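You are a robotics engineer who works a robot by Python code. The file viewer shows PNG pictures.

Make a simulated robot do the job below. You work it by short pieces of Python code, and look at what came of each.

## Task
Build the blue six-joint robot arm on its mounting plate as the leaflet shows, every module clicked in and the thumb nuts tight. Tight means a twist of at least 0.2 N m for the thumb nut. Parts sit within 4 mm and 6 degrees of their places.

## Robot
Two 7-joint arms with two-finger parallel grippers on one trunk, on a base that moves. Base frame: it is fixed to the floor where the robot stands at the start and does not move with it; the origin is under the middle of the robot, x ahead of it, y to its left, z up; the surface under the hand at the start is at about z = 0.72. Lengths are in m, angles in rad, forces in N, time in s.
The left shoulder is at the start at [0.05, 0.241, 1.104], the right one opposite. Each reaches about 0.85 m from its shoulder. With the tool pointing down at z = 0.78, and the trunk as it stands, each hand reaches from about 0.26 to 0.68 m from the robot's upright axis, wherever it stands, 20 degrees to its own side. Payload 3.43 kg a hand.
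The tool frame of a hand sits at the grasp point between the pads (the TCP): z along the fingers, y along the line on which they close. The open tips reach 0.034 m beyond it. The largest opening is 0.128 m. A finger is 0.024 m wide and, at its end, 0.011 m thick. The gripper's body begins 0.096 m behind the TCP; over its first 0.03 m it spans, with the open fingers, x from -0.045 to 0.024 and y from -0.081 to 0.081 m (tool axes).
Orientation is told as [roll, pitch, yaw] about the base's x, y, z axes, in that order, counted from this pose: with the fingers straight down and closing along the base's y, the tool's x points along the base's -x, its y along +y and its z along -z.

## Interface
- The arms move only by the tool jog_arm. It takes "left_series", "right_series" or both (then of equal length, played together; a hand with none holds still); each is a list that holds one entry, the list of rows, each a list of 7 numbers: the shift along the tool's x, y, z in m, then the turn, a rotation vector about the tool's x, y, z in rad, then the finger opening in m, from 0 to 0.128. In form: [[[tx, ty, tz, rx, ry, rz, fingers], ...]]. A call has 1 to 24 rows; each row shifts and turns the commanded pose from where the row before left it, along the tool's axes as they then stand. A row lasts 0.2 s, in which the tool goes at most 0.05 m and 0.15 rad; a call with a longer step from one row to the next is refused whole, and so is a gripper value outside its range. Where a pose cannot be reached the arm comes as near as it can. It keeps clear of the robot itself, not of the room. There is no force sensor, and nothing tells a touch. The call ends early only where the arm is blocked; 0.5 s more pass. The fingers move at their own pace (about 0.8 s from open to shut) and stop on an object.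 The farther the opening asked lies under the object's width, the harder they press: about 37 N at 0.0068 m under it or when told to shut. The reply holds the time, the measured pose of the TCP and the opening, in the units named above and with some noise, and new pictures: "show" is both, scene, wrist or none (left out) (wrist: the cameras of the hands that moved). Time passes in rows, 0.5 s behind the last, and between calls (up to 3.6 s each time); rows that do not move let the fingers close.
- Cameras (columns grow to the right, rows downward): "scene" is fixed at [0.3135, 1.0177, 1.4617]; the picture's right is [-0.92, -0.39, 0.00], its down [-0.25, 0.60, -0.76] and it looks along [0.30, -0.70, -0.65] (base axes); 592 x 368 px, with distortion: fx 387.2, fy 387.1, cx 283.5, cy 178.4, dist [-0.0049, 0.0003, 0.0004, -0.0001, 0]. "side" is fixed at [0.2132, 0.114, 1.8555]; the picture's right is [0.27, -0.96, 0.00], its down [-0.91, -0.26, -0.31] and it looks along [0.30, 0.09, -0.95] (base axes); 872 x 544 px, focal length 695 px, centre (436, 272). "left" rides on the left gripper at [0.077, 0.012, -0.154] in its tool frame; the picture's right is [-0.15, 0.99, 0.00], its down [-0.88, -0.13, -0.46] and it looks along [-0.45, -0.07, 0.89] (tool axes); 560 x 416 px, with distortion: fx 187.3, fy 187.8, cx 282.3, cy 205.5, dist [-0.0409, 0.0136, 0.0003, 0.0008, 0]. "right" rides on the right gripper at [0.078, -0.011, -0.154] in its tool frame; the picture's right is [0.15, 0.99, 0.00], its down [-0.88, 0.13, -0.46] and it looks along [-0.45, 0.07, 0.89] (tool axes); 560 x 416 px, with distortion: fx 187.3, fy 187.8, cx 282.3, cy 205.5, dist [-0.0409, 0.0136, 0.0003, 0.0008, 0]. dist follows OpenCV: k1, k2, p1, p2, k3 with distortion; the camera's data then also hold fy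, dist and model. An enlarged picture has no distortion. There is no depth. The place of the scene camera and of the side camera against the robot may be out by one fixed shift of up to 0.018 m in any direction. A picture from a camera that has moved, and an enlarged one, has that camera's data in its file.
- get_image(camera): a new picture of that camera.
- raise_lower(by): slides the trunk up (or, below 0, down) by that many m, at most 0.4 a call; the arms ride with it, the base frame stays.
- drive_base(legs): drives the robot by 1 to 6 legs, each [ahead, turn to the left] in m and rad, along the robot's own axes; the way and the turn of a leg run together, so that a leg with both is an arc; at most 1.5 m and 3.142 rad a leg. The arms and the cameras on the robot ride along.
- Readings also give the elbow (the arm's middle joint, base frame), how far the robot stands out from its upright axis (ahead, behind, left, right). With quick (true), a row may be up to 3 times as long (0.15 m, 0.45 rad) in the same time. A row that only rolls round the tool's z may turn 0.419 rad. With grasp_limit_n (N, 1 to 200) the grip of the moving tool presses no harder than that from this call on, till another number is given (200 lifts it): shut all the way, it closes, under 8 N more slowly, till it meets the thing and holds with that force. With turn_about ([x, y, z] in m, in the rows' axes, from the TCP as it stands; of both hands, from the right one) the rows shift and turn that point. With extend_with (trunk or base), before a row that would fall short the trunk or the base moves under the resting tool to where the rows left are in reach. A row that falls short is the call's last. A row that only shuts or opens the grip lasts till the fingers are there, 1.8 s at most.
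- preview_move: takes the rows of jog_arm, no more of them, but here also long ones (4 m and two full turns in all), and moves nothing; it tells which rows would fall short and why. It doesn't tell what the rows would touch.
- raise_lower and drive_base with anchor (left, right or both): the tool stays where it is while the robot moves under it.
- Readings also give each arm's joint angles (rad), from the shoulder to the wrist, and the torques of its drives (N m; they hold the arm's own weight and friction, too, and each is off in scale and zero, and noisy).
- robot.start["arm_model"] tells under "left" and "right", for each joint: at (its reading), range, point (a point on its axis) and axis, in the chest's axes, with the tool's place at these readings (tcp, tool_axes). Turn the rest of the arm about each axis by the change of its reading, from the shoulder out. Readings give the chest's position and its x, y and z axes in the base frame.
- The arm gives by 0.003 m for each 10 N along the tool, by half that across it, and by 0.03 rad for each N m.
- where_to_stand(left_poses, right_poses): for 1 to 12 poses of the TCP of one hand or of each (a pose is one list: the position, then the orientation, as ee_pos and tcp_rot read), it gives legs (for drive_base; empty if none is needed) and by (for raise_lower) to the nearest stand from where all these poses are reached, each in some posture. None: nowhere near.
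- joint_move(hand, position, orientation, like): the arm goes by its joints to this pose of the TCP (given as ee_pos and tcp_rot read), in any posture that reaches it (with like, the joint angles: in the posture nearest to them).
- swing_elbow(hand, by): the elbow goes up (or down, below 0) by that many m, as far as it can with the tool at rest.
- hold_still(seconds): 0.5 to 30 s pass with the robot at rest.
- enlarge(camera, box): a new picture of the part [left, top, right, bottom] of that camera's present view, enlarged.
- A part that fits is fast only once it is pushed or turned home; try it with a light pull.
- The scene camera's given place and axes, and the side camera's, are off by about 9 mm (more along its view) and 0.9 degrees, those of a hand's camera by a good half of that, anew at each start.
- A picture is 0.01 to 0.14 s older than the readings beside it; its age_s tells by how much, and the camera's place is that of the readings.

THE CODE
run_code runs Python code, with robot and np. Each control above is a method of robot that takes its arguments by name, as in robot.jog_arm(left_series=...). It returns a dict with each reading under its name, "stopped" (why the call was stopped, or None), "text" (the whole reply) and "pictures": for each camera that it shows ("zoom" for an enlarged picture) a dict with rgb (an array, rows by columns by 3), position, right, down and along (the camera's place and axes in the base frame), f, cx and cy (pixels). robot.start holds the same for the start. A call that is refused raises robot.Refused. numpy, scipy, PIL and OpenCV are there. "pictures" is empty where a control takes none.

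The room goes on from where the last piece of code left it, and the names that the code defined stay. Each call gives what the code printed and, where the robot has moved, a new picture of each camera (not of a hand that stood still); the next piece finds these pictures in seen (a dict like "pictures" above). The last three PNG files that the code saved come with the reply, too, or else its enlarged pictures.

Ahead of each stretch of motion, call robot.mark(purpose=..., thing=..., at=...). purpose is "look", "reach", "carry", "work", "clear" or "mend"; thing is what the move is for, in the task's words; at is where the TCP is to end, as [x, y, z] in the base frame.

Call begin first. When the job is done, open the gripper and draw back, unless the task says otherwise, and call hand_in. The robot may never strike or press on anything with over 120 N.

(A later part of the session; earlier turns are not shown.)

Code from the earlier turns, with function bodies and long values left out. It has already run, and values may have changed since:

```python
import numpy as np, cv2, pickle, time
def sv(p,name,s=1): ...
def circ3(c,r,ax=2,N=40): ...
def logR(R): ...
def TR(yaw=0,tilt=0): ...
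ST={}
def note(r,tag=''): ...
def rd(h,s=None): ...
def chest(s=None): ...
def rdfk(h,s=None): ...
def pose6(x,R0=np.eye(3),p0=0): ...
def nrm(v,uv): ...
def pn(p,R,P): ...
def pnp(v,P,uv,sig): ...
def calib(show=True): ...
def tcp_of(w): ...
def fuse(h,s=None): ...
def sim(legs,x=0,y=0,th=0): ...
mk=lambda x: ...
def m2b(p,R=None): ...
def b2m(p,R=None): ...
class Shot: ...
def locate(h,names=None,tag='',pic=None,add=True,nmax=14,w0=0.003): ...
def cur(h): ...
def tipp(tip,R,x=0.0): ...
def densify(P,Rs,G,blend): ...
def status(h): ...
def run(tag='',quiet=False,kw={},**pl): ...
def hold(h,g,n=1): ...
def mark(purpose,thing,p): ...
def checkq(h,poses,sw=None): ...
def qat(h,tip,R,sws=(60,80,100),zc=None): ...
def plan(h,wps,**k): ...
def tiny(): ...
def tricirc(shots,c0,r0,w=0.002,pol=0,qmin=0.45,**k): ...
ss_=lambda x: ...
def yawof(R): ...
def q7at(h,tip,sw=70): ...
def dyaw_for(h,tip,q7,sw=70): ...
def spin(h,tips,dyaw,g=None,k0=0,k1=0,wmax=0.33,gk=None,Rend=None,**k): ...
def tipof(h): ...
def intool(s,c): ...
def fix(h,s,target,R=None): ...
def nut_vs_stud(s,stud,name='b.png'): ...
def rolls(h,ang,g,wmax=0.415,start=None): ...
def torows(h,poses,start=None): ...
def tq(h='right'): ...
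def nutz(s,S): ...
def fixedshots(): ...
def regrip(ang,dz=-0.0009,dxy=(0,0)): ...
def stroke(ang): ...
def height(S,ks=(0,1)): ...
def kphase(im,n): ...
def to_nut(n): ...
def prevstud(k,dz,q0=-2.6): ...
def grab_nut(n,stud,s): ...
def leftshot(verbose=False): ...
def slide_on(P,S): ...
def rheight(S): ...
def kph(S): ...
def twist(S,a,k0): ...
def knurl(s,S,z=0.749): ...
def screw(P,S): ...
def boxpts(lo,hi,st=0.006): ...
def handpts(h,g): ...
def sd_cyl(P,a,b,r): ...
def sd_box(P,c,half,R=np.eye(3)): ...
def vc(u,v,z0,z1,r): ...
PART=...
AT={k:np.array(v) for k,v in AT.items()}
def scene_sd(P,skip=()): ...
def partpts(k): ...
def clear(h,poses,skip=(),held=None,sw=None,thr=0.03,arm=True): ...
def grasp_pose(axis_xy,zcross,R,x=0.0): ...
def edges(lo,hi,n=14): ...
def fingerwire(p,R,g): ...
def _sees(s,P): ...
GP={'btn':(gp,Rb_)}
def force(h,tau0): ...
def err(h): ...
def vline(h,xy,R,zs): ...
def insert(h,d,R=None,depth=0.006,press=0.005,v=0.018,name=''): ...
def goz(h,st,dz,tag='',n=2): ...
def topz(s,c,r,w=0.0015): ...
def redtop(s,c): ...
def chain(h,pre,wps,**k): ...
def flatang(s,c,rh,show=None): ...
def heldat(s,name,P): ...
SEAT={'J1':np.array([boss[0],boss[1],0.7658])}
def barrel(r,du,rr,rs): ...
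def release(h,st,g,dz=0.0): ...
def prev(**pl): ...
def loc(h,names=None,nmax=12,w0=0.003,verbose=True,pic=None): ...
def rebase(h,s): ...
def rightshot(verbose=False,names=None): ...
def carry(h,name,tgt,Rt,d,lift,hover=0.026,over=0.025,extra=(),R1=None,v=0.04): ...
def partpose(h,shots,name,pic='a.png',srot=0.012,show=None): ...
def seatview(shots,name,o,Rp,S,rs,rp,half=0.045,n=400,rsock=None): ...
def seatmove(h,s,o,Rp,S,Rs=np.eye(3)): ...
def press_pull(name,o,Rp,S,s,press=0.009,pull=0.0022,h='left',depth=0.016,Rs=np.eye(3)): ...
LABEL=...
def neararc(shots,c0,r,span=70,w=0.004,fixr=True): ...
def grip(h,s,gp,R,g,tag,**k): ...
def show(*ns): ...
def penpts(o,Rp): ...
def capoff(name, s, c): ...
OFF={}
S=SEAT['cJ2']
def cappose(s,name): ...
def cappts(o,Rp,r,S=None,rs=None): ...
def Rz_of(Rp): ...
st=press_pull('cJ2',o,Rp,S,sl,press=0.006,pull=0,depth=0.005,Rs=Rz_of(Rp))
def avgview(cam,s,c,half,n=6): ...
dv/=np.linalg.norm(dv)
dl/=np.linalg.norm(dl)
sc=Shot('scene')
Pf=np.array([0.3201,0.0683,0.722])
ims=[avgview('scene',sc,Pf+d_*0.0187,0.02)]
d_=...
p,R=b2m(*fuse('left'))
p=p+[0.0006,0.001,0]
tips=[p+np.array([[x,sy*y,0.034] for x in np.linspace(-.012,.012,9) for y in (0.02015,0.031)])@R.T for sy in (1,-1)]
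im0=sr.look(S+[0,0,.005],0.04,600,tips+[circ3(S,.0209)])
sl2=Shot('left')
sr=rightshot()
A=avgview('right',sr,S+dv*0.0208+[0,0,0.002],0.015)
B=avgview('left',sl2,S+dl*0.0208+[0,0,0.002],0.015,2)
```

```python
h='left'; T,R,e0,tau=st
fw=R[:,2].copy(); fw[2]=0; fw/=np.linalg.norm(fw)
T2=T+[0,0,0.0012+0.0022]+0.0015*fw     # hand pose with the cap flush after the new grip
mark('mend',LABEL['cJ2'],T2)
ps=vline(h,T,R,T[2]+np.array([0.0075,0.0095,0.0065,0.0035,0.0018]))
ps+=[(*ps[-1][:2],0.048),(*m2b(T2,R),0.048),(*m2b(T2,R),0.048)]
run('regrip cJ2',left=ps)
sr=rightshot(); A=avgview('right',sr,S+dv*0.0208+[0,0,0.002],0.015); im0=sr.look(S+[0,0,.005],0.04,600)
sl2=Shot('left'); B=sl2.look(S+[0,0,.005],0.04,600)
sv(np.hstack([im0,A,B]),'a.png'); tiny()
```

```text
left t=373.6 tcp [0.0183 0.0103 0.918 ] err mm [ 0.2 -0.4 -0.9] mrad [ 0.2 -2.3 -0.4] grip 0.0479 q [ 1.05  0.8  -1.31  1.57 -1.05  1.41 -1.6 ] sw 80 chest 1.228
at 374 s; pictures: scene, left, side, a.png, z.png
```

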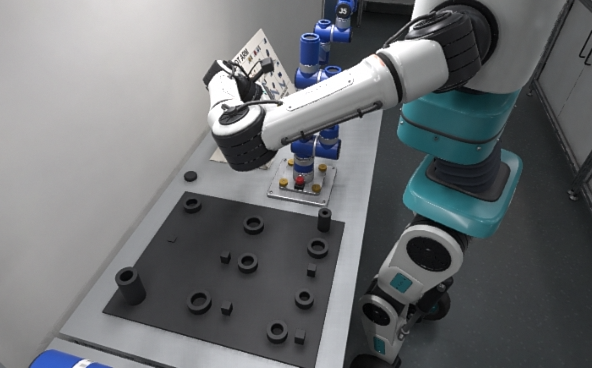

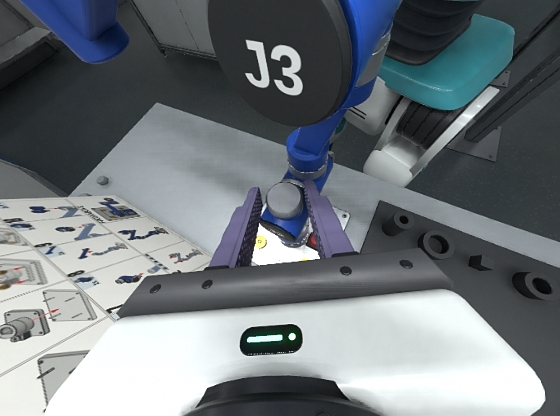

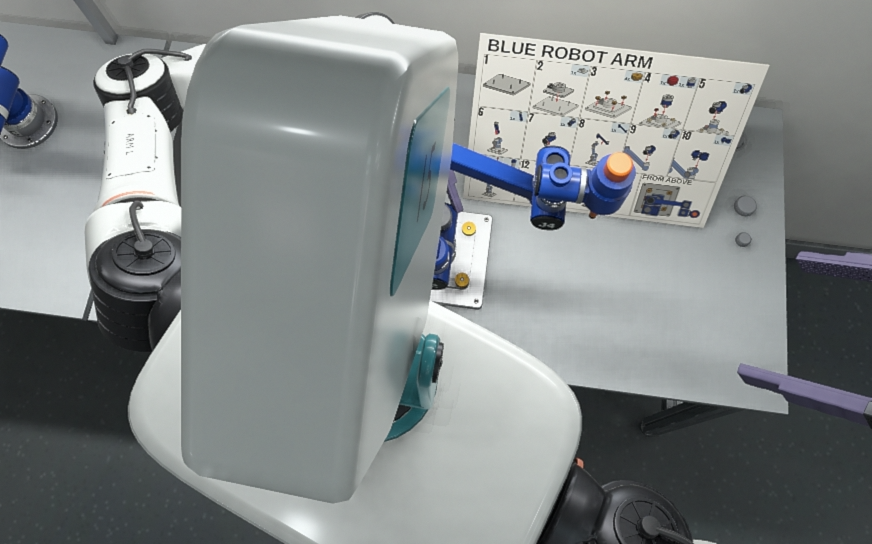

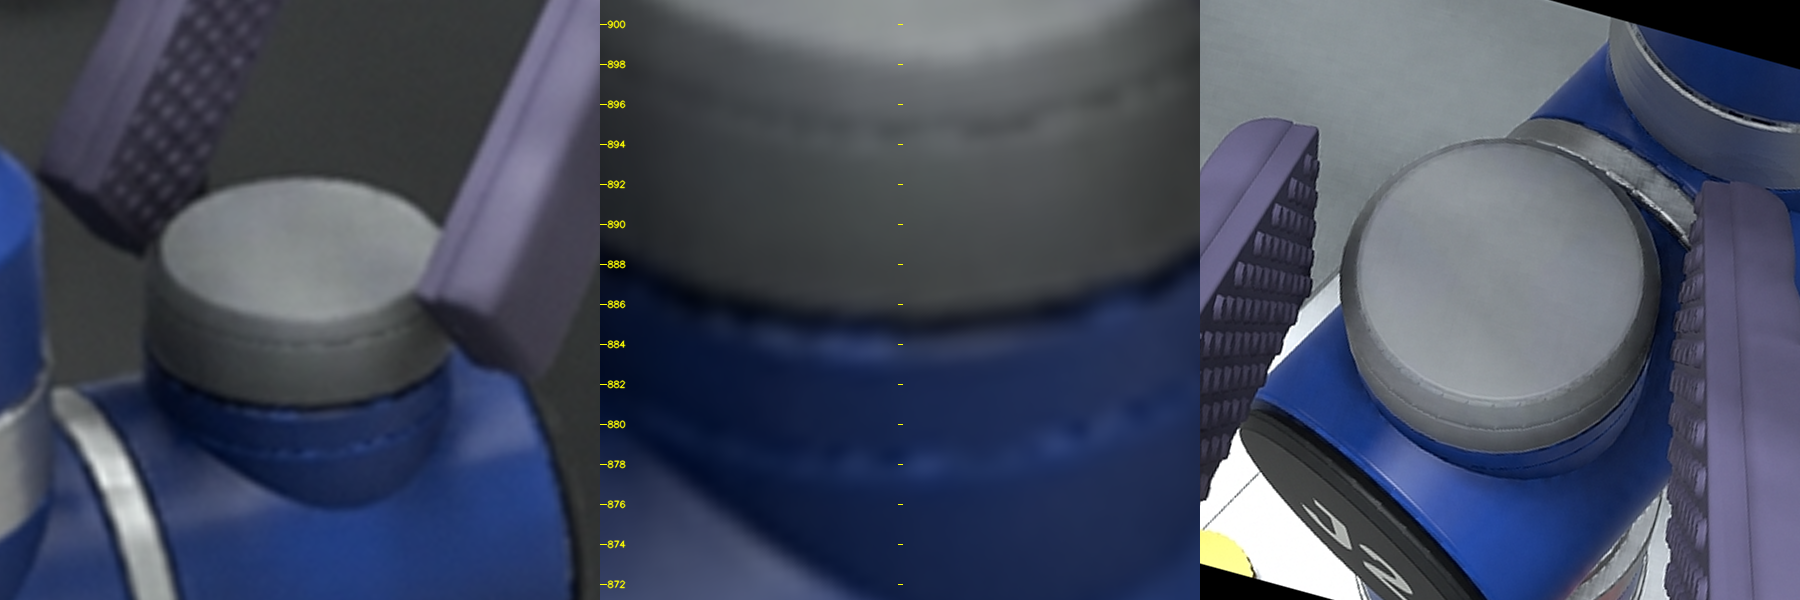

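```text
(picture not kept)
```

```python
T2=T2+0.0005*R[:,1]
e0=err(h); tau=np.array(ST[h+'_joint torques']); st=(T2,R,e0,tau)
mark('work',LABEL['cJ2'],T2)
ps=[(*m2b(T2,R),0.048),(*m2b(T2,R),0.030)]; run('grip cJ2',quiet=True,left=ps)
print(np.round((err(h)-e0)*1e3,1),ST['left_grip_width'])
goz(h,st,-0.008,'press',3); status('left')
sr=rightshot(); A=avgview('right',sr,S+dv*0.0208+[0,0,0.002],0.015); im0=sr.look(S+[0,0,.005],0.04,600)
sl2=Shot('left'); B=avgview('left',sl2,S+dl*0.0208+[0,0,0.002],0.015,2)
sv(np.hstack([im0,A,B]),'a.png'); tiny()
```

```text
[0.4 0.8 0.6] 0.04
   press dz -8.0: tcp at -1.0 mm from seat, err change mm [0.1 1.1 7. ] force [  2.2  -5.1 -12.4] grip 0.04
left t=375.3 tcp [0.0182 0.0117 0.917 ] err mm [0.3 0.7 6.1] mrad [-4.4  6.1 -3.2] grip 0.0400 q [ 1.04  0.8  -1.31  1.56 -1.04  1.42 -1.62] sw 81 chest 1.229
at 375 s; pictures: scene, left, side, a.png, z.png
```

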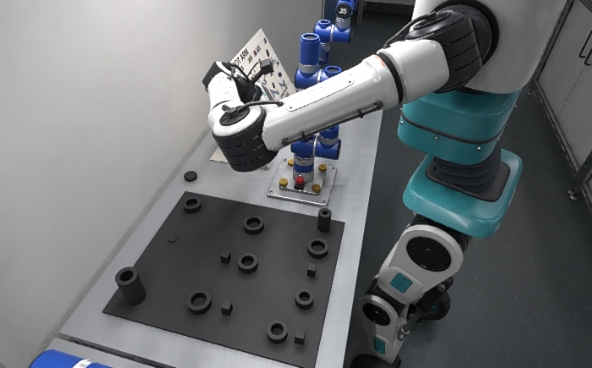

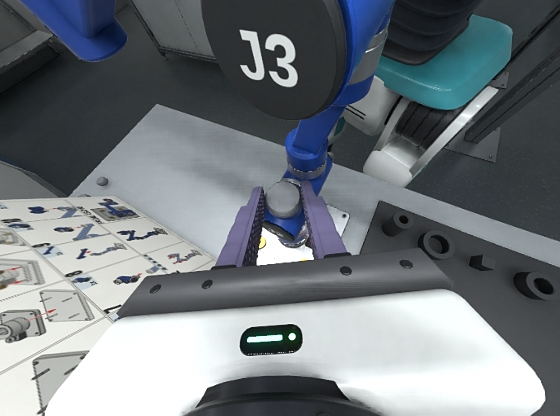

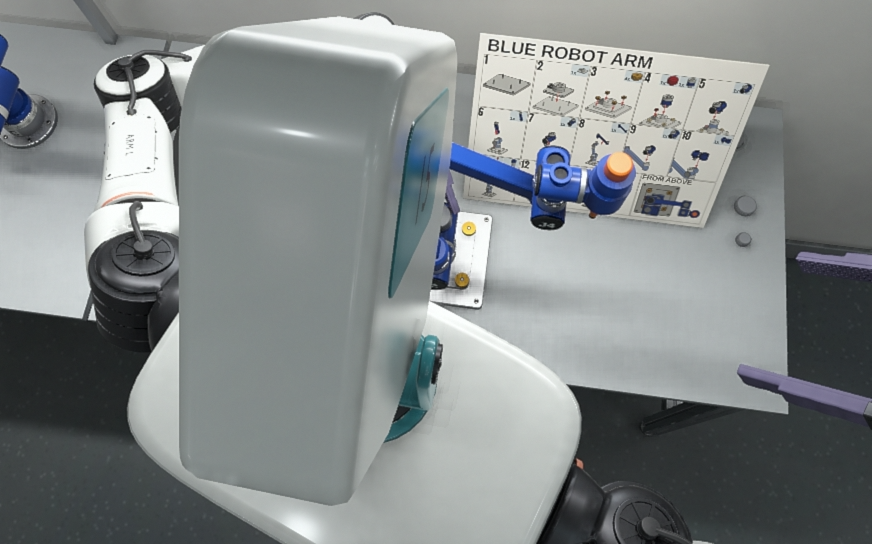

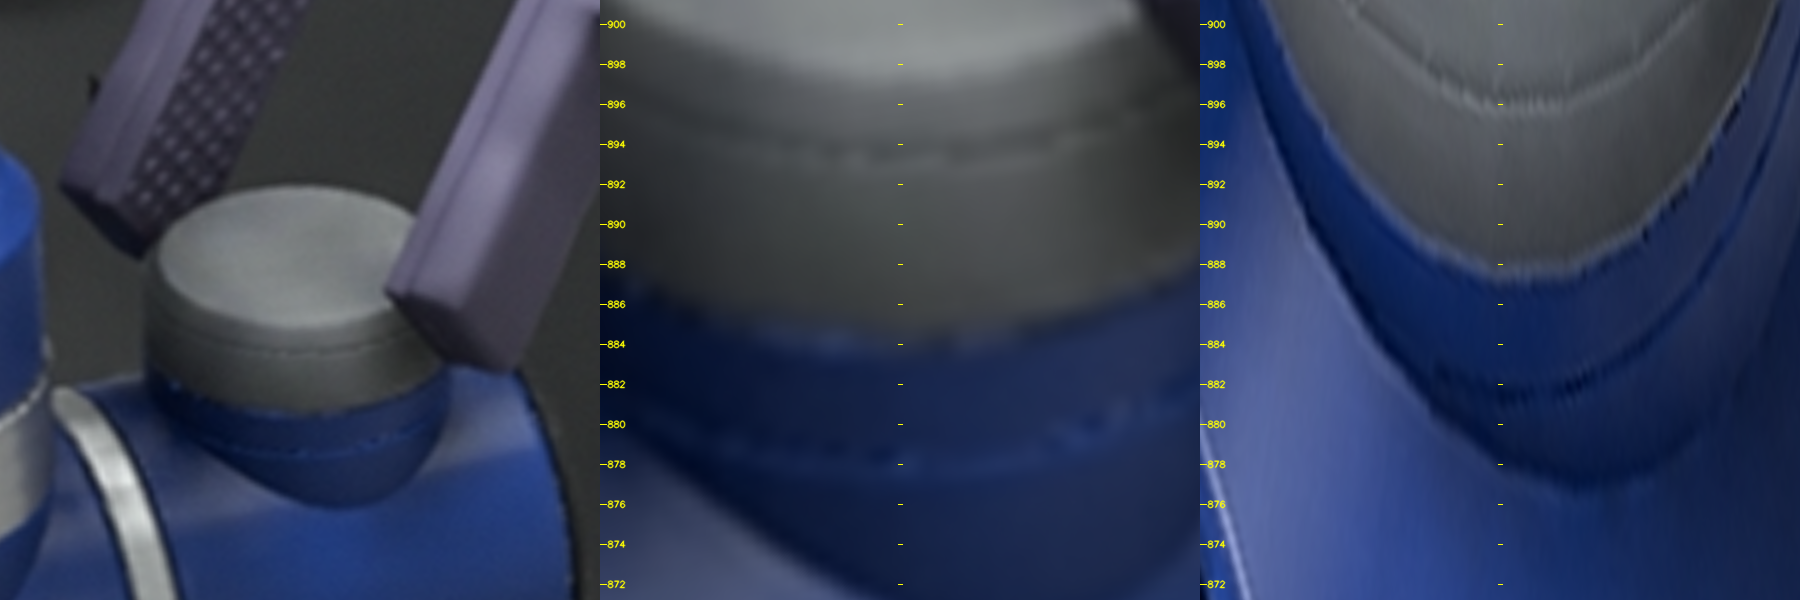

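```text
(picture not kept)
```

```python
mark('work',LABEL['cJ2'],T2+[0,0,0.001])
goz(h,st,0.0009,'pull',3); status('left')
sr=rightshot(); A=avgview('right',sr,S+dv*0.0208+[0,0,0.002],0.015); im0=sr.look(S+[0,0,.005],0.04,600)
sv(np.hstack([im0,A]),'a.png'); tiny()
```

```text
pull dz 0.9: tcp at -0.6 mm from seat, err change mm [-0.   1.  -1.5] force [-0.8 -1.6  4.3] grip 0.04
left t=376.1 tcp [0.018  0.0117 0.9174] err mm [ 0.1  0.7 -2.4] mrad [ 2.5  0.  -4. ] grip 0.0400 q [ 1.05  0.8  -1.31  1.57 -1.05  1.41 -1.6 ] sw 80 chest 1.228
at 376 s; pictures: scene, side, a.png, z.png
```

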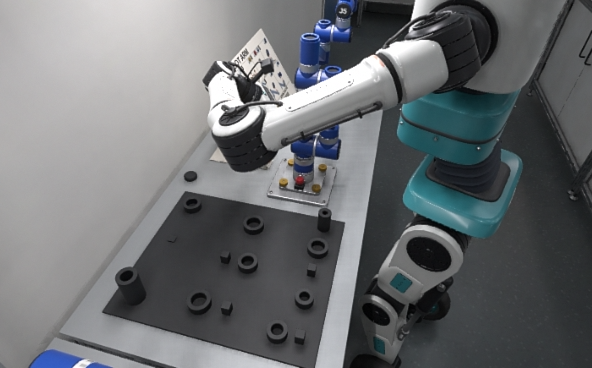

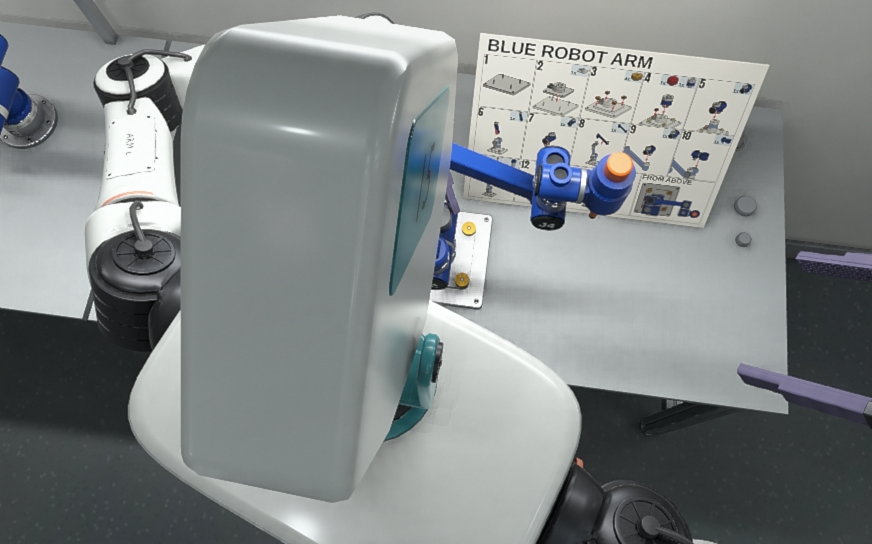

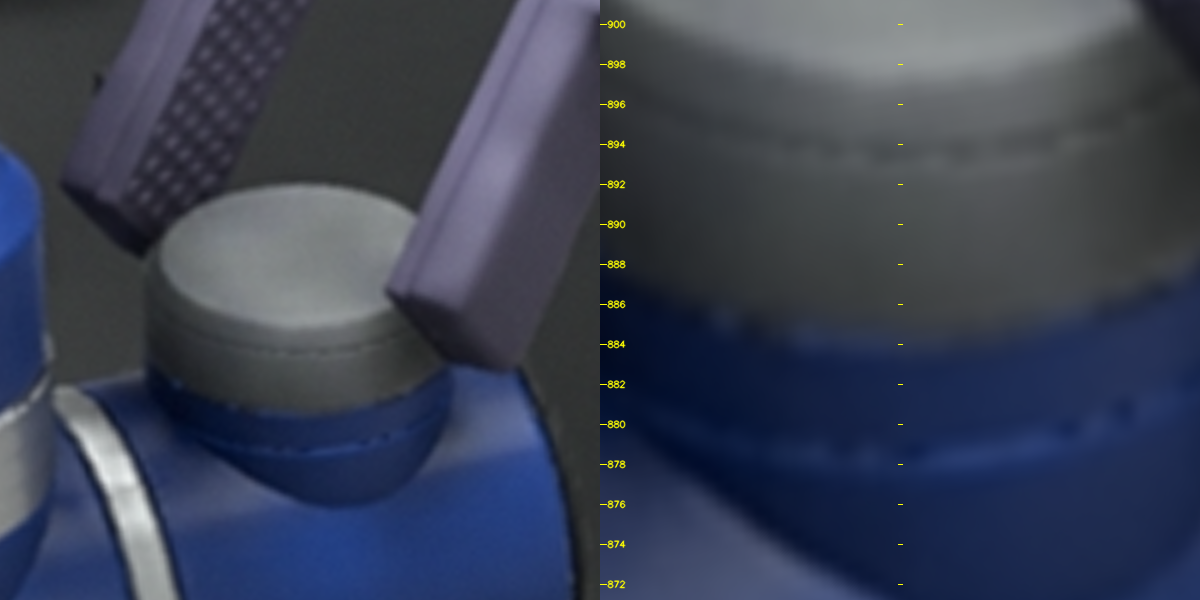

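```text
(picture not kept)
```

```python
AT['cJ2']=SEAT['cJ2'].copy()
for k in ('cJ2','cFA','cJ3','cJ4','cJ5'):
    r=PART[k][0][2]; PART[k]=[((0,0,0),(0,0,0.012),r)]
AT['cFA']=np.array([0.3201,0.0683,0.7195])
def cappick(xy,R,zc=0.7195+0.0020,back=0.0026):
    """the fingers' lower corner at height zc and 'back' behind the cap's middle"""
    sx=1 if R[2,0]<0 else -1; b=R[:,0]*sx; b=np.array([b[0],b[1],0]); b/=np.linalg.norm(b)
    return tipp(np.array([xy[0],xy[1],zc])+back*b,R,sx*0.012)
Rg=TR(128,-30); gp=cappick(AT['cFA'],Rg,back=0.004); print(gp)
T,R,e0,tau=st
pre=release('left',st,0.056,-0.0005)
wp=[(T+0.05*(-fw)+[0,0,0.012],R),([0.19,0.11,0.93],TR(75,-42),0.062),(gp-0.075*Rg[:,2]+[-0.005,0.005,0.015],Rg,0.062),(gp-0.03*Rg[:,2]+[0,0,0.004],Rg,0.062)]
ps=chain('left',pre,wp,blend=[0.03,0.07,0.035],v=0.04); print(len(ps))
prev(left=ps+[(*m2b(gp,Rg),0.062)]); clear('left',ps[2:]+[(*m2b(gp,Rg),0.062)],skip=('cJ2',),sw=85); print(np.round(checkq('left',ps[2::2]),2))
for yaw in (70,90,110): qat('left',SEAT['cFA'],TR(yaw,-30),(90,))
```

```text
[0.3136 0.0767 0.7569]
19
  clear left: finger-table 6.5@17, finger-cFA 12.0@17, finger-J2 15.9@0, finger-wall 25.7@17, body-wall 29.4@17
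[[ 1.06  0.81 -1.29  1.53 -1.04  1.46 -1.63 80.44  0.02  0.37  1.12]
 [ 1.06  0.87 -1.22  1.43 -1.04  1.48 -1.63 80.44  0.01  0.39  1.12]
 [ 1.02  0.96 -1.15  1.42 -1.07  1.39 -1.5  80.44 -0.    0.41  1.13]
 [ 0.97  1.01 -1.09  1.42 -1.14  1.27 -1.34 80.44 -0.01  0.43  1.13]
 [ 0.92  1.03 -1.05  1.44 -1.25  1.13 -1.13 80.44 -0.02  0.43  1.12]
 [ 0.88  1.02 -1.04  1.45 -1.42  1.   -0.84 80.44 -0.02  0.43  1.12]
 [ 0.88  0.97 -1.08  1.44 -1.64  0.91 -0.5  80.44 -0.02  0.42  1.11]
 [ 0.91  0.85 -1.16  1.32 -1.86  0.84 -0.19 80.44 -0.    0.39  1.09]
 [ 0.91  0.75 -1.21  1.16 -1.83  0.78 -0.25 80.44  0.01  0.36  1.08]]
   sw 90 [(array([ 2.11,  1.07, -1.62,  2.11, -0.89,  1.33, -0.49]), array([-0.02,  0.44,  1.31]))]
   sw 90 [(array([ 2.17,  1.12, -1.61,  2.26, -1.03,  1.26, -0.03]), array([-0.03,  0.45,  1.31]))]
   sw 90 [(array([ 2.12,  1.09, -1.47,  2.38, -1.21,  1.31,  0.51]), array([-0.03,  0.44,  1.31]))]
at 376 s; pictures: scene, side
```

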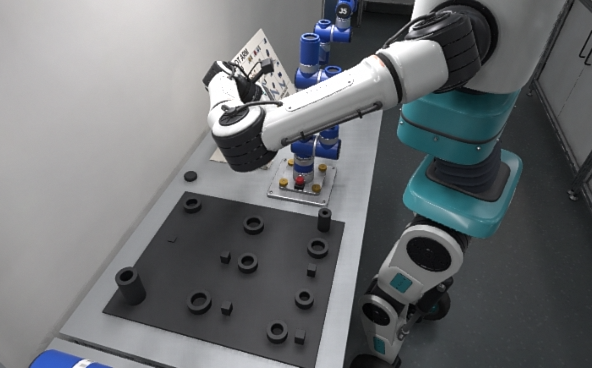

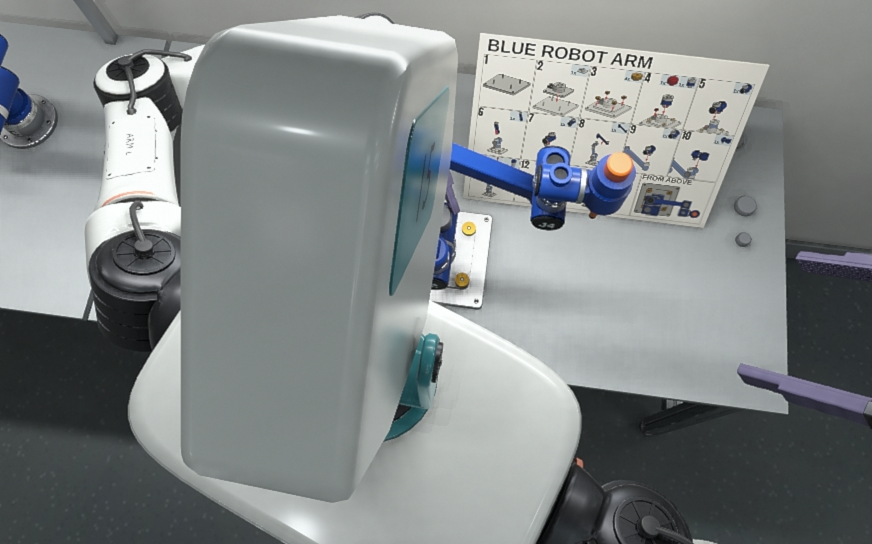

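```python
mark('clear',LABEL['cJ2'],T+0.05*(-fw)); run('release cJ2',quiet=True,left=ps[:2])
mark('reach',LABEL['cFA'],gp); run('to cFA',left=ps[2:])
sl=loc('left'); P=AT['cFA']+[0,0,0.0118]
print(sl.circ(P,.0164,0.0015), sl.circ(P-[0,0,.0028],.0187,0.0012))
sc=Shot('scene'); sr=rightshot()
def cappts(o,Rp,r,S=None,rs=None):
    return [o+circ3((0,0,z),rr)@Rp.T for z,rr in [(0,r),(.009,r),(.0118,r-.0022)]]+([circ3(S,rs)] if S is not None else [])
sv(np.hstack([s.look(P,0.03,400,cappts(AT['cFA'],np.eye(3),.0187)) for s in (sl,sc)]+[s.look(SEAT['cJ2']+[0,0,.004],0.03,400) for s in (sc,sr)]),'a.png'); tiny()
```

```text
left t=380.9 tcp [0.3041 0.0888 0.787 ] err mm [-0.3  0.3  0.1] mrad [0.7 1.7 2.6] grip 0.0624 q [ 1.08  0.78 -1.5   1.16 -1.68  0.66 -0.21] sw 93 chest 1.226
  left nutB:0.0 s_fr:0.1 | tcp [0.3044 0.0886 0.7869] vis-read [ 0.4 -0.2 -0.1] [ 0.2 -0.1  0.4]
(array([0.3205, 0.0681, 0.7313]), np.float64(0.01593540841247001), np.float64(1.0), 2.6882100091360904e-05) (array([0.3204, 0.0681, 0.7285]), np.float64(0.01895028283643285), np.float64(0.8333333333333334), 8.581651770379176e-05)
at 381 s; pictures: scene, left, side, a.png, z.png
```

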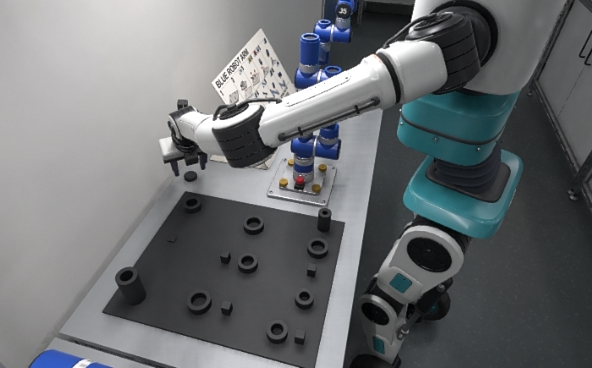

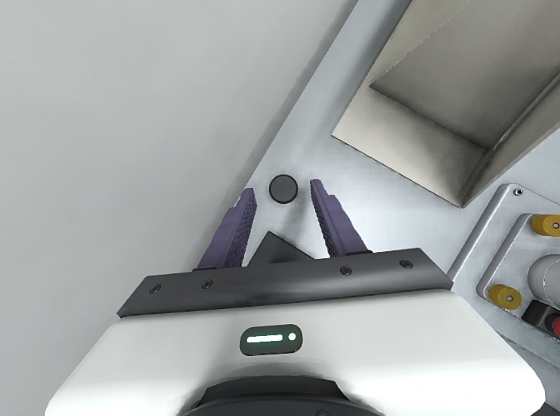

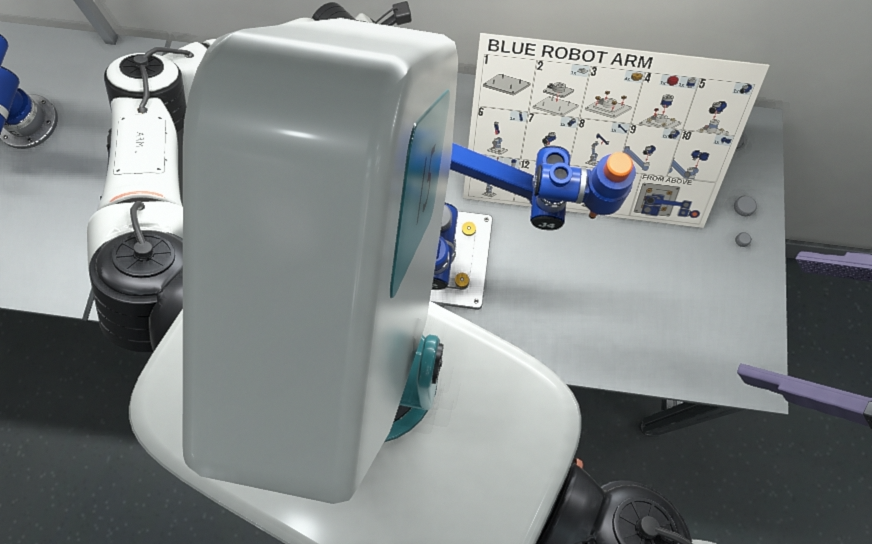

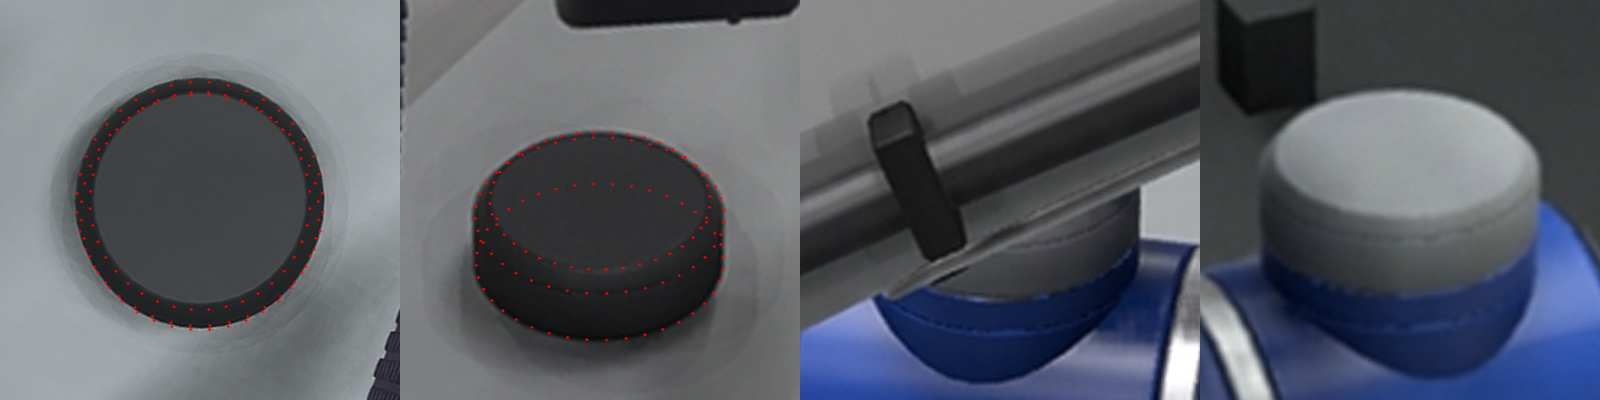

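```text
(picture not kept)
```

```python
AT['cFA']=np.array([0.3205,0.0681,0.7195])
gp=cappick(AT['cFA'],Rg,zc=0.7218,back=0.003)
rebase('left',sl)
tgt,Rt=grip('left',sl,gp,Rg,0.026,'cFA'); print(tgt,GP['cFA'][0],ST['left_grip_width'])
sl2=loc('left'); sc=Shot('scene'); P=AT['cFA']+[0,0,0.0118]
c=sl2.circ(P,.01595,0.0012); print(c)
def corners(h,s,w):
    p,R=s.tcp(); return [p+np.array([[x,sy*y,0.034] for x in np.linspace(-.012,.012,9) for y in (w/2,w/2+0.011)])@R.T for sy in (1,-1)]
tp=corners('left',sl2,ST['left_grip_width']); print('corner z',[round(t[:,2].min(),4) for t in tp])
sv(np.hstack([s.look(P,0.04,500,cappts(AT['cFA'],np.eye(3),.0189)+tp) for s in (sl2,sc)]),'a.png'); tiny()
```

```text
left t=382.6 tcp [0.3147 0.0756 0.7572] err mm [ 0.1 -0.1 -0. ] mrad [ 1.5 -5.5 -3.7] grip 0.0359 q [ 1.03  0.67 -1.48  0.99 -1.63  0.62 -0.32] sw 92 chest 1.226
[0.3146 0.0757 0.7572] [0.3149 0.0755 0.7572] 0.0359
  left  | tcp [0.3147 0.0756 0.7572] vis-read [0. 0. 0.] [-0. -0. -0.]
(array([0.3206, 0.068 , 0.7313]), np.float64(0.015956150953174333), np.float64(1.0), 3.7373510820268784e-05)
corner z [np.float64(0.7217), np.float64(0.7219)]
at 383 s; pictures: scene, left, side, a.png, z.png
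```

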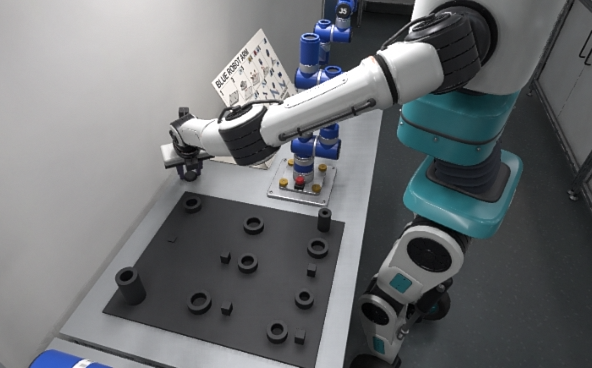

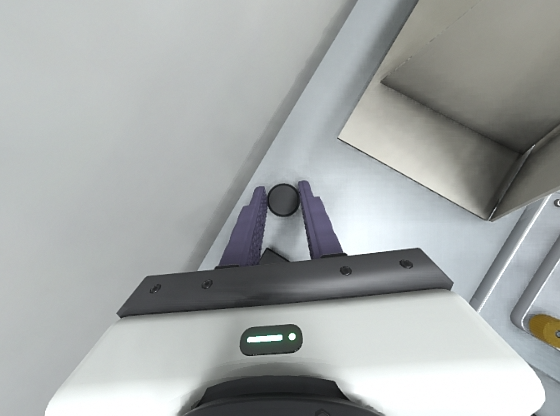

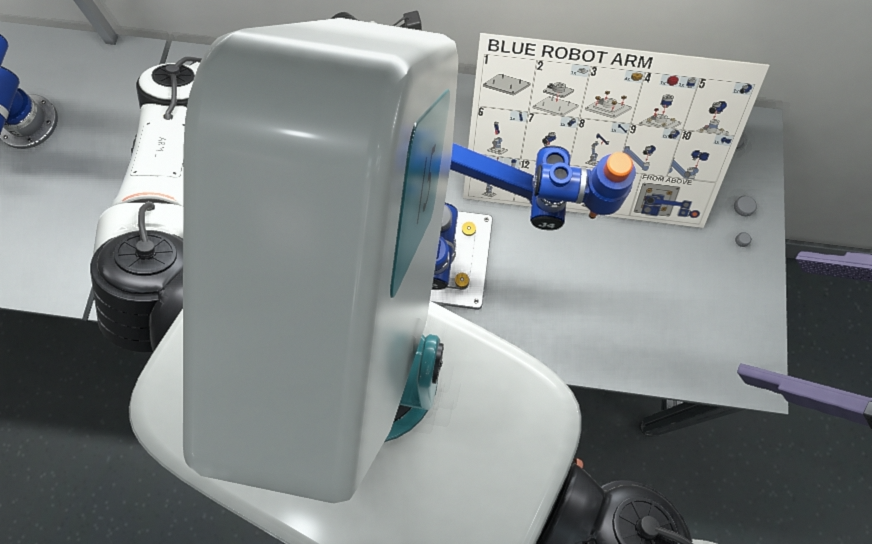

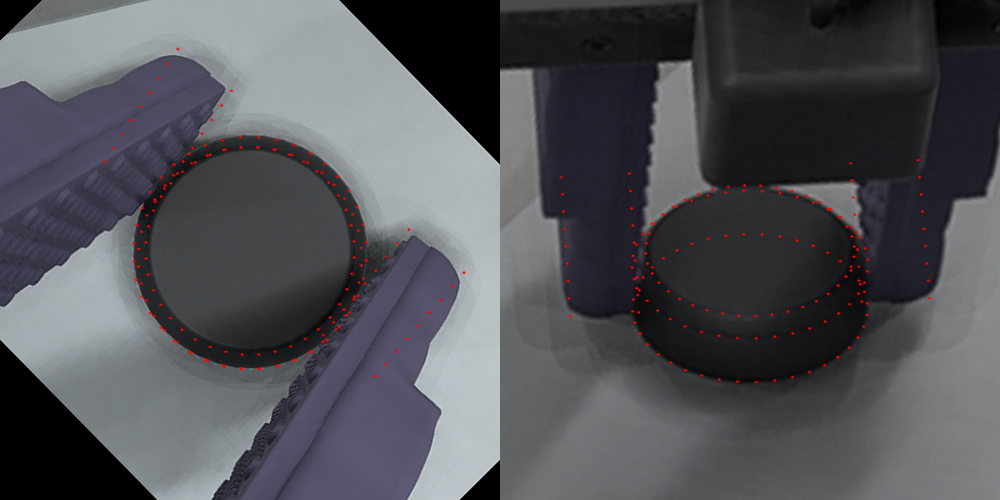

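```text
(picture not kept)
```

```python
OFF['cFA']=capoff('cFA',sl2,[0.3206,0.068,0.7195]); GP['cFA']=(AT['cFA']-sl2.tcp()[1]@OFF['cFA'][0],sl2.tcp()[1])
S=SEAT['cFA']; sr=rightshot()
sv(np.hstack([s.look(S,0.03,450,[circ3(S,.0189),circ3(S,.014)]) for s in (sc,sr)]),'b.png')
R1=TR(90,-30); hov=S+[0,0,0.012]-R1@OFF['cFA'][0]; print(hov)
wp=[(tgt+[0,0,0.02],Rt),(tgt+[-0.03,0.02,0.12],TR(122,-30)),(hov+[0.10,0.04,0.03],TR(98,-30)),(hov+[0.003,0.001,0.012],R1),(hov,R1)]
ps=plan('left',wp,blend=[0.005,0.07,0.07,0.01],v=0.045); print(len(ps))
prev(left=ps); clear('left',ps[1:],held=('cFA',GP['cFA']),sw=92)
mark('carry',LABEL['cFA'],hov); run('carry cFA',left=ps)
sl=loc('left'); sr=rightshot(); sc=Shot('scene')
o,Rp=cappose(sl,'cFA'); print(o,logR(Rp),o-S)
sv(np.hstack([s.look(S+[0,0,.008],0.033,450,cappts(o,Rp,.0189,S,.0189)) for s in (sl,sr,sc)]),'a.png'); tiny()
```

```text
[-0.0068  0.0349  1.1971]
16
  clear left: held-FA 12.1@14, finger-FA 14.5@14
left t=386.2 tcp [-0.0087  0.0354  1.1961] err mm [-1.8  0.5 -0.9] mrad [ 3.1 -1.  -2. ] grip 0.0359 q [ 1.81  1.04 -1.14  2.21 -1.1   1.47  0.09] sw 78 chest 1.227
  left J5s:0.6 J4s:0.8 s_fl:0.3 s_nr:0.4 s_fr:0.5 | tcp [-0.0087  0.0354  1.1964] vis-read [-0.  -0.1  0.3] [-0.6  0.   0.6]
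[-0.0089  0.026   1.1586] [ 0.0032  0.0057 -0.661 ] [-0.0019  0.0006  0.0113]
at 386 s; pictures: scene, left, side, b.png, a.png, z.png
```

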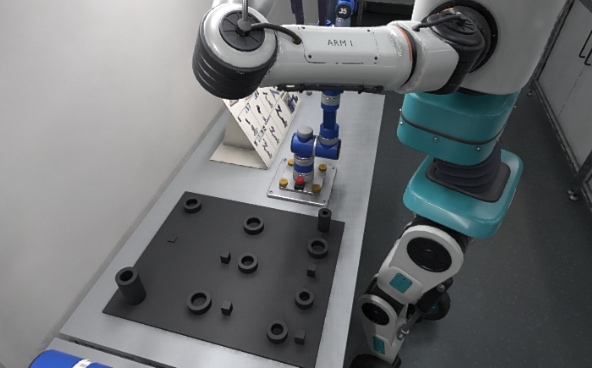

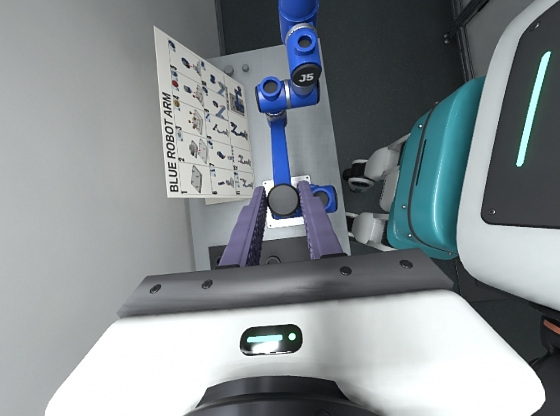

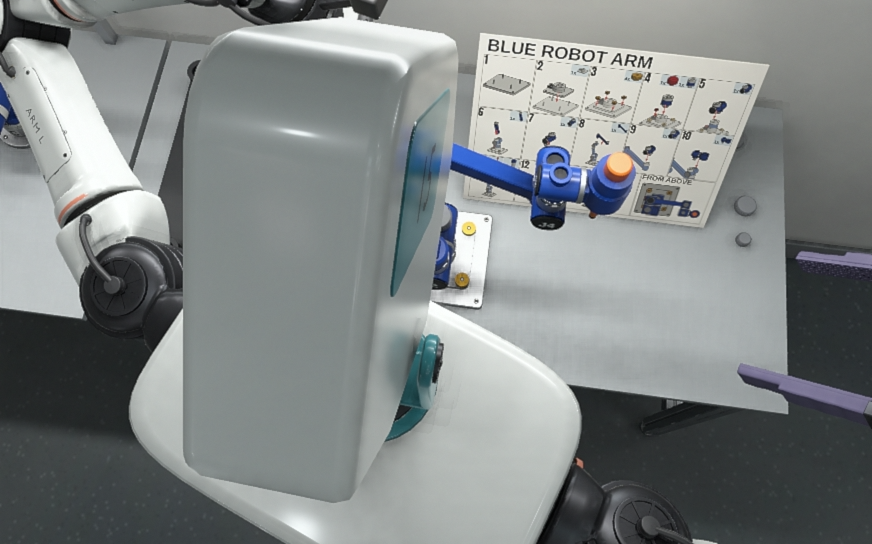

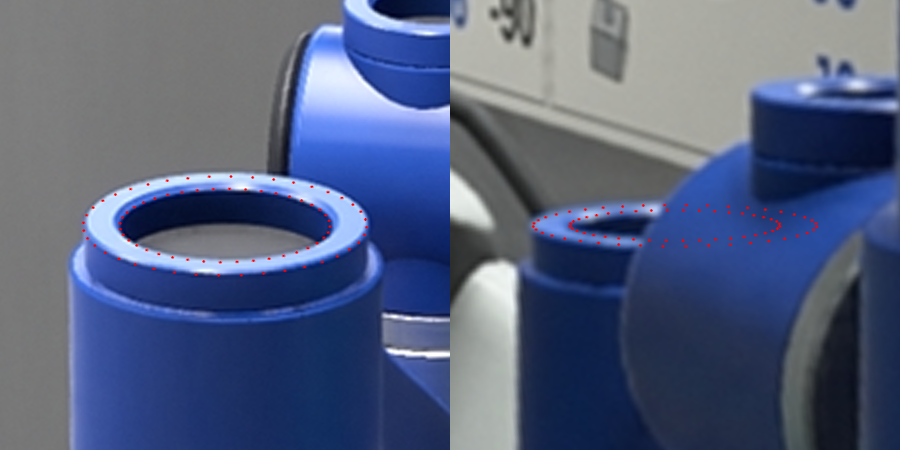

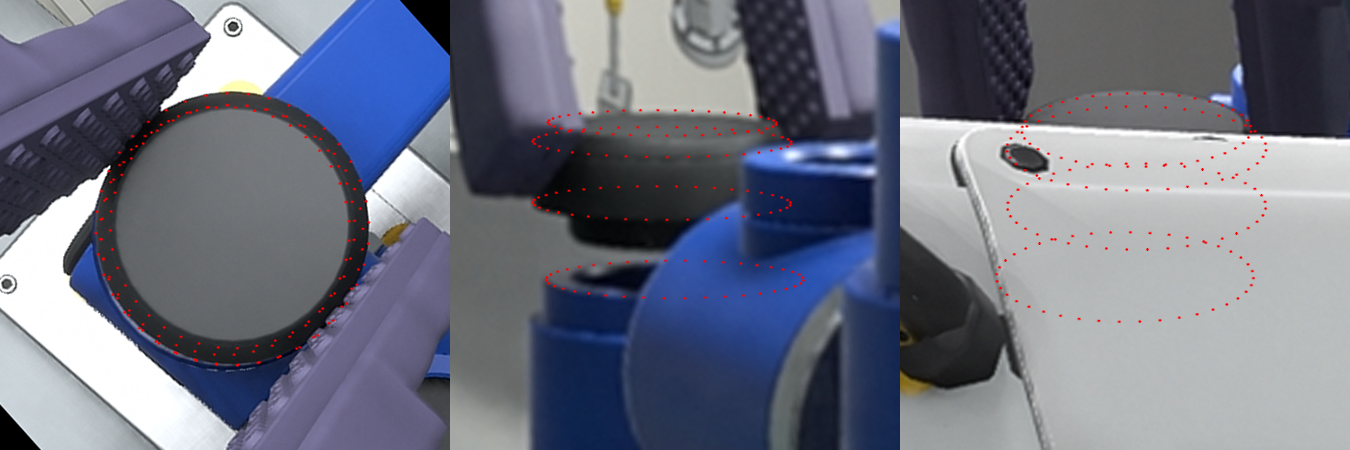

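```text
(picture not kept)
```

```python
def cap_press(h,name,s,S,press=0.0075,off=np.zeros(3)):
    o,Rp=cappose(s,name); d,R=seatmove(h,s,o+off,Rp,S,Rz_of(Rp)); pc,Rc=cur(h); T=pc+d; e0=err(h); tau=np.array(ST[h+'_joint torques'])
    mark('work',LABEL[name],T)
    if np.linalg.norm(d[:2])>0.001:
        run('centre',quiet=True,**{h:vline(h,T,R,T[2]+np.array([(-d[2]+0.0065)/2,0.0065]))})
        de=err(h)-e0; print('   err change at the mouth',np.round(de*1e3,1)); T=T-0.8*de*[1,1,0]; zs=[0.004,0.001,-0.003,-press]
    else: zs=[0.008,0.005,0.001,-0.003,-press]
    run('press '+name,**{h:vline(h,T,R,T[2]+np.array(zs))})
    print('   err change mm',np.round((err(h)-e0)*1e3,1),'force',np.round(force(h,tau),1),'hand from seat mm %.1f'%(((err(h)-e0)[2]-press)*1e3))
    return T,R,e0,tau
st=cap_press('left','cFA',sl,S)
sr=rightshot(); sc=Shot('scene'); sl2=Shot('left')
sv(np.hstack([sr.look(S+[0,0,.004],0.03,600),sc.look(S+[0,0,.004],0.03,600)]),'a.png'); tiny()
```

```text
err change at the mouth [0.5 0.4 0.4]
left t=388.0 tcp [-0.0068  0.035   1.1847] err mm [-1.3  0.8  6.5] mrad [-11.3  -2.6  -0.8] grip 0.0359 q [ 1.77  1.07 -1.14  2.24 -1.13  1.43  0.07] sw 78 chest 1.226
   err change mm [0.6 0.3 7.5] force [  0.3   2.7 -13.3] hand from seat mm -0.0
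at 388 s; pictures: scene, left, side, a.png, z.png
```

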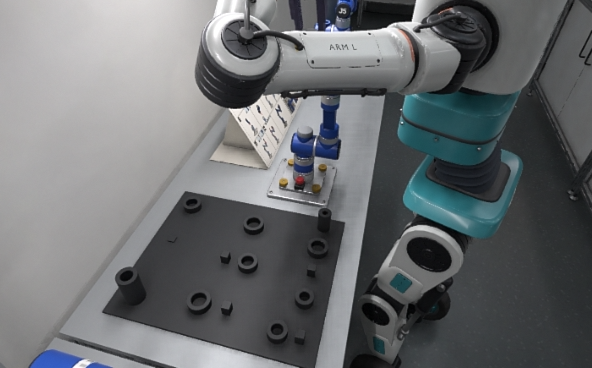

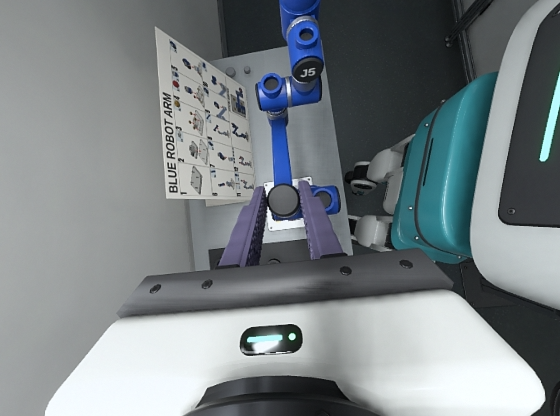

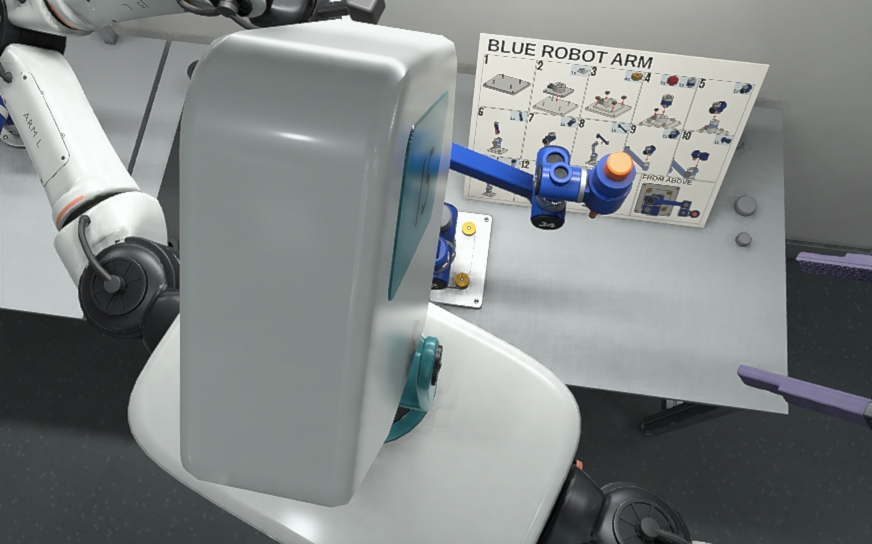

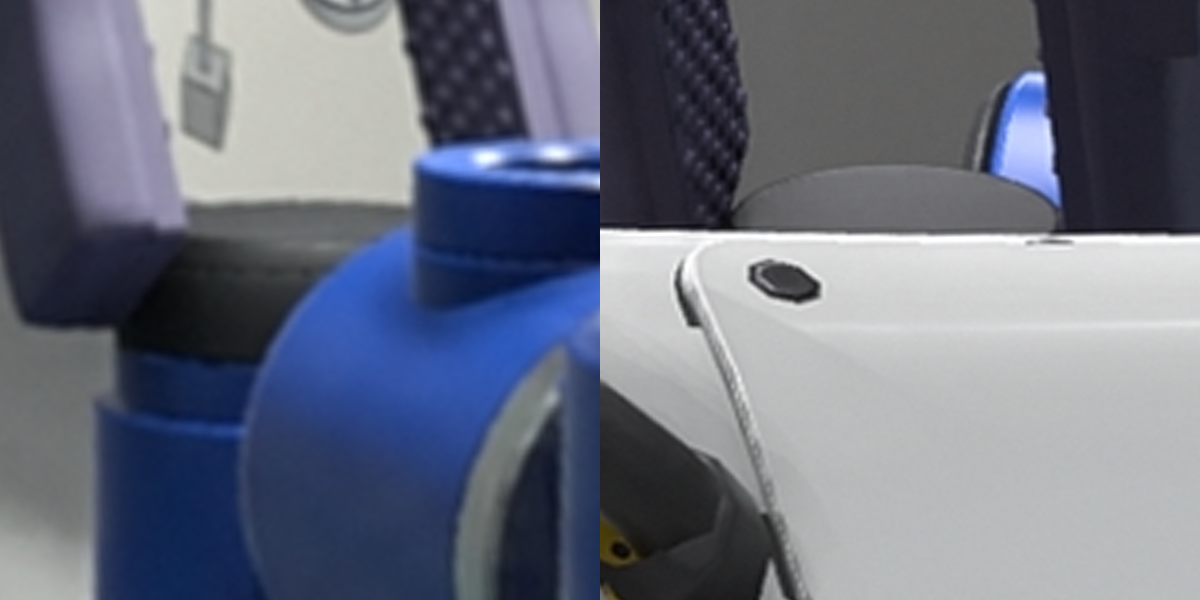

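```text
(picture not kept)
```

```python
mark('work',LABEL['cFA'],st[0]+[0,0,0.002])
goz('left',st,0.0020,'pull',3); status('left')
sr=rightshot(); sc=Shot('scene')
sv(np.hstack([sr.look(S+[0,0,.004],0.03,600),sc.look(S+[0,0,.004],0.03,600)]),'a.png'); tiny()
print({k:v for k,v in ST.items() if 'stand' in k or 'base' in k or 'out' in k})
```

```text
pull dz 2.0: tcp at 1.4 mm from seat, err change mm [ 0.8  0.  -0.6] force [ 2.  -2.9  0.9] grip 0.0359
left t=388.9 tcp [-0.0065  0.0348  1.1861] err mm [-1.   0.6 -1.5] mrad [-1.9 -1.  -2.5] grip 0.0359 q [ 1.78  1.05 -1.14  2.24 -1.13  1.44  0.08] sw 78 chest 1.227
{'stands out': [0.408, 0.28, 0.568, 0.608], "left joints allow a turn about the tool's z of": [3.142, -2.967], "right joints allow a turn about the tool's z of": [0.873, -5.061]}
at 389 s; pictures: scene, side, a.png, z.png
```

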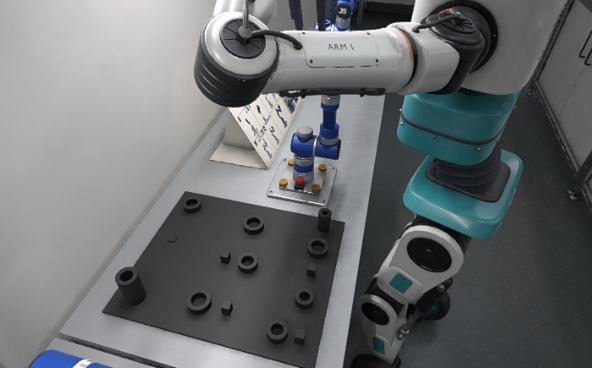

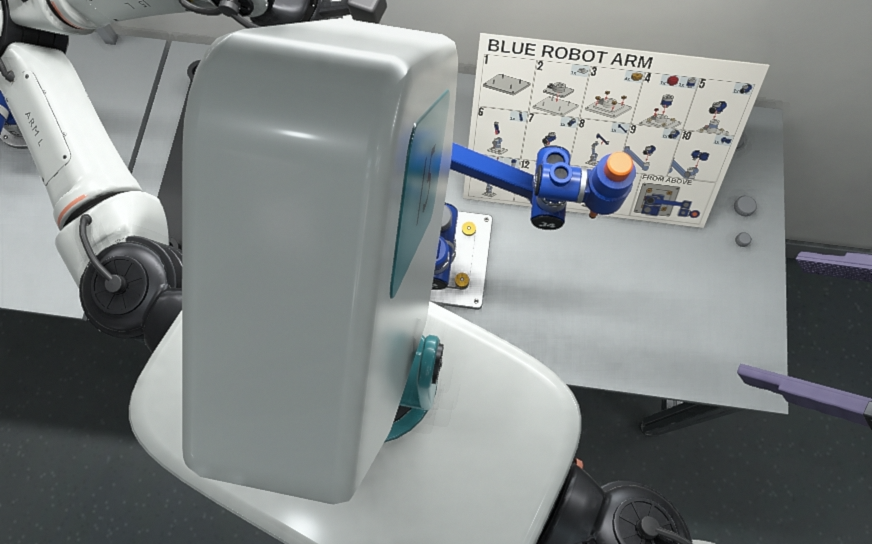

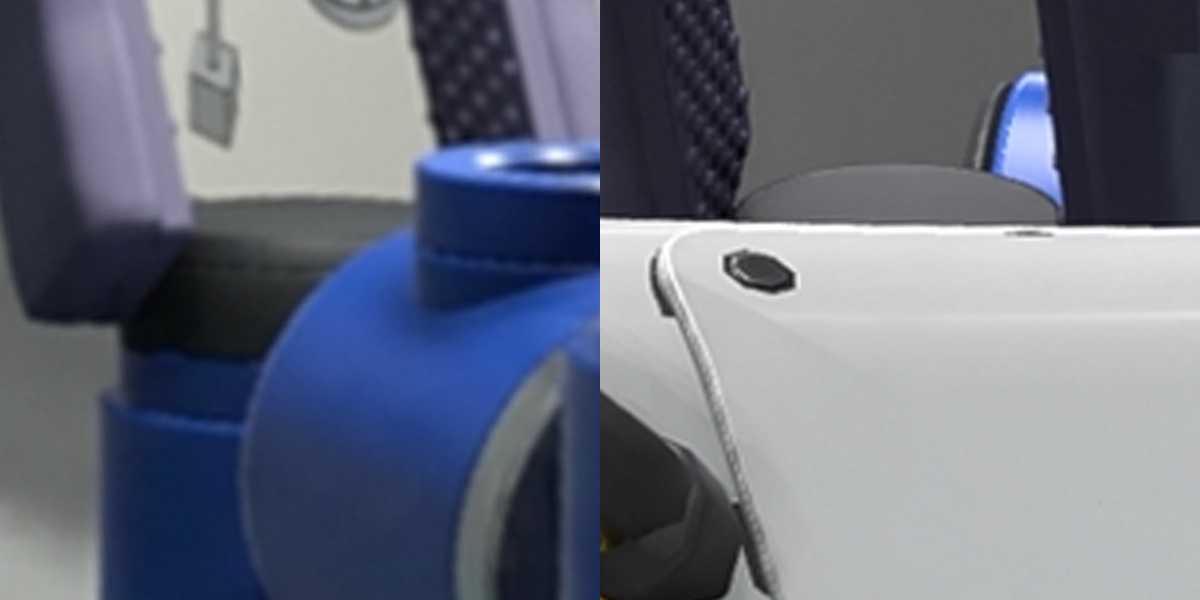

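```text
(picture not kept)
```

```python
goz('left',st,0.0030,'pull',1); status('left')
sr=rightshot(); sc=Shot('scene')
sv(np.hstack([sr.look(S+[0,0,.004],0.03,600),sc.look(S+[0,0,.004],0.03,600)]),'a.png'); tiny()
```

```text
pull dz 3.0: tcp at 1.3 mm from seat, err change mm [ 0.8  0.3 -1.7] force [ 0.8 -0.2  6.2] grip 0.0359
left t=389.2 tcp [-0.0065  0.0351  1.1861] err mm [-1.   0.9 -2.6] mrad [ 0.5 -0.8 -1. ] grip 0.0359 q [ 1.78  1.05 -1.14  2.24 -1.13  1.44  0.08] sw 78 chest 1.227
at 389 s; pictures: scene, side, a.png, z.png
```

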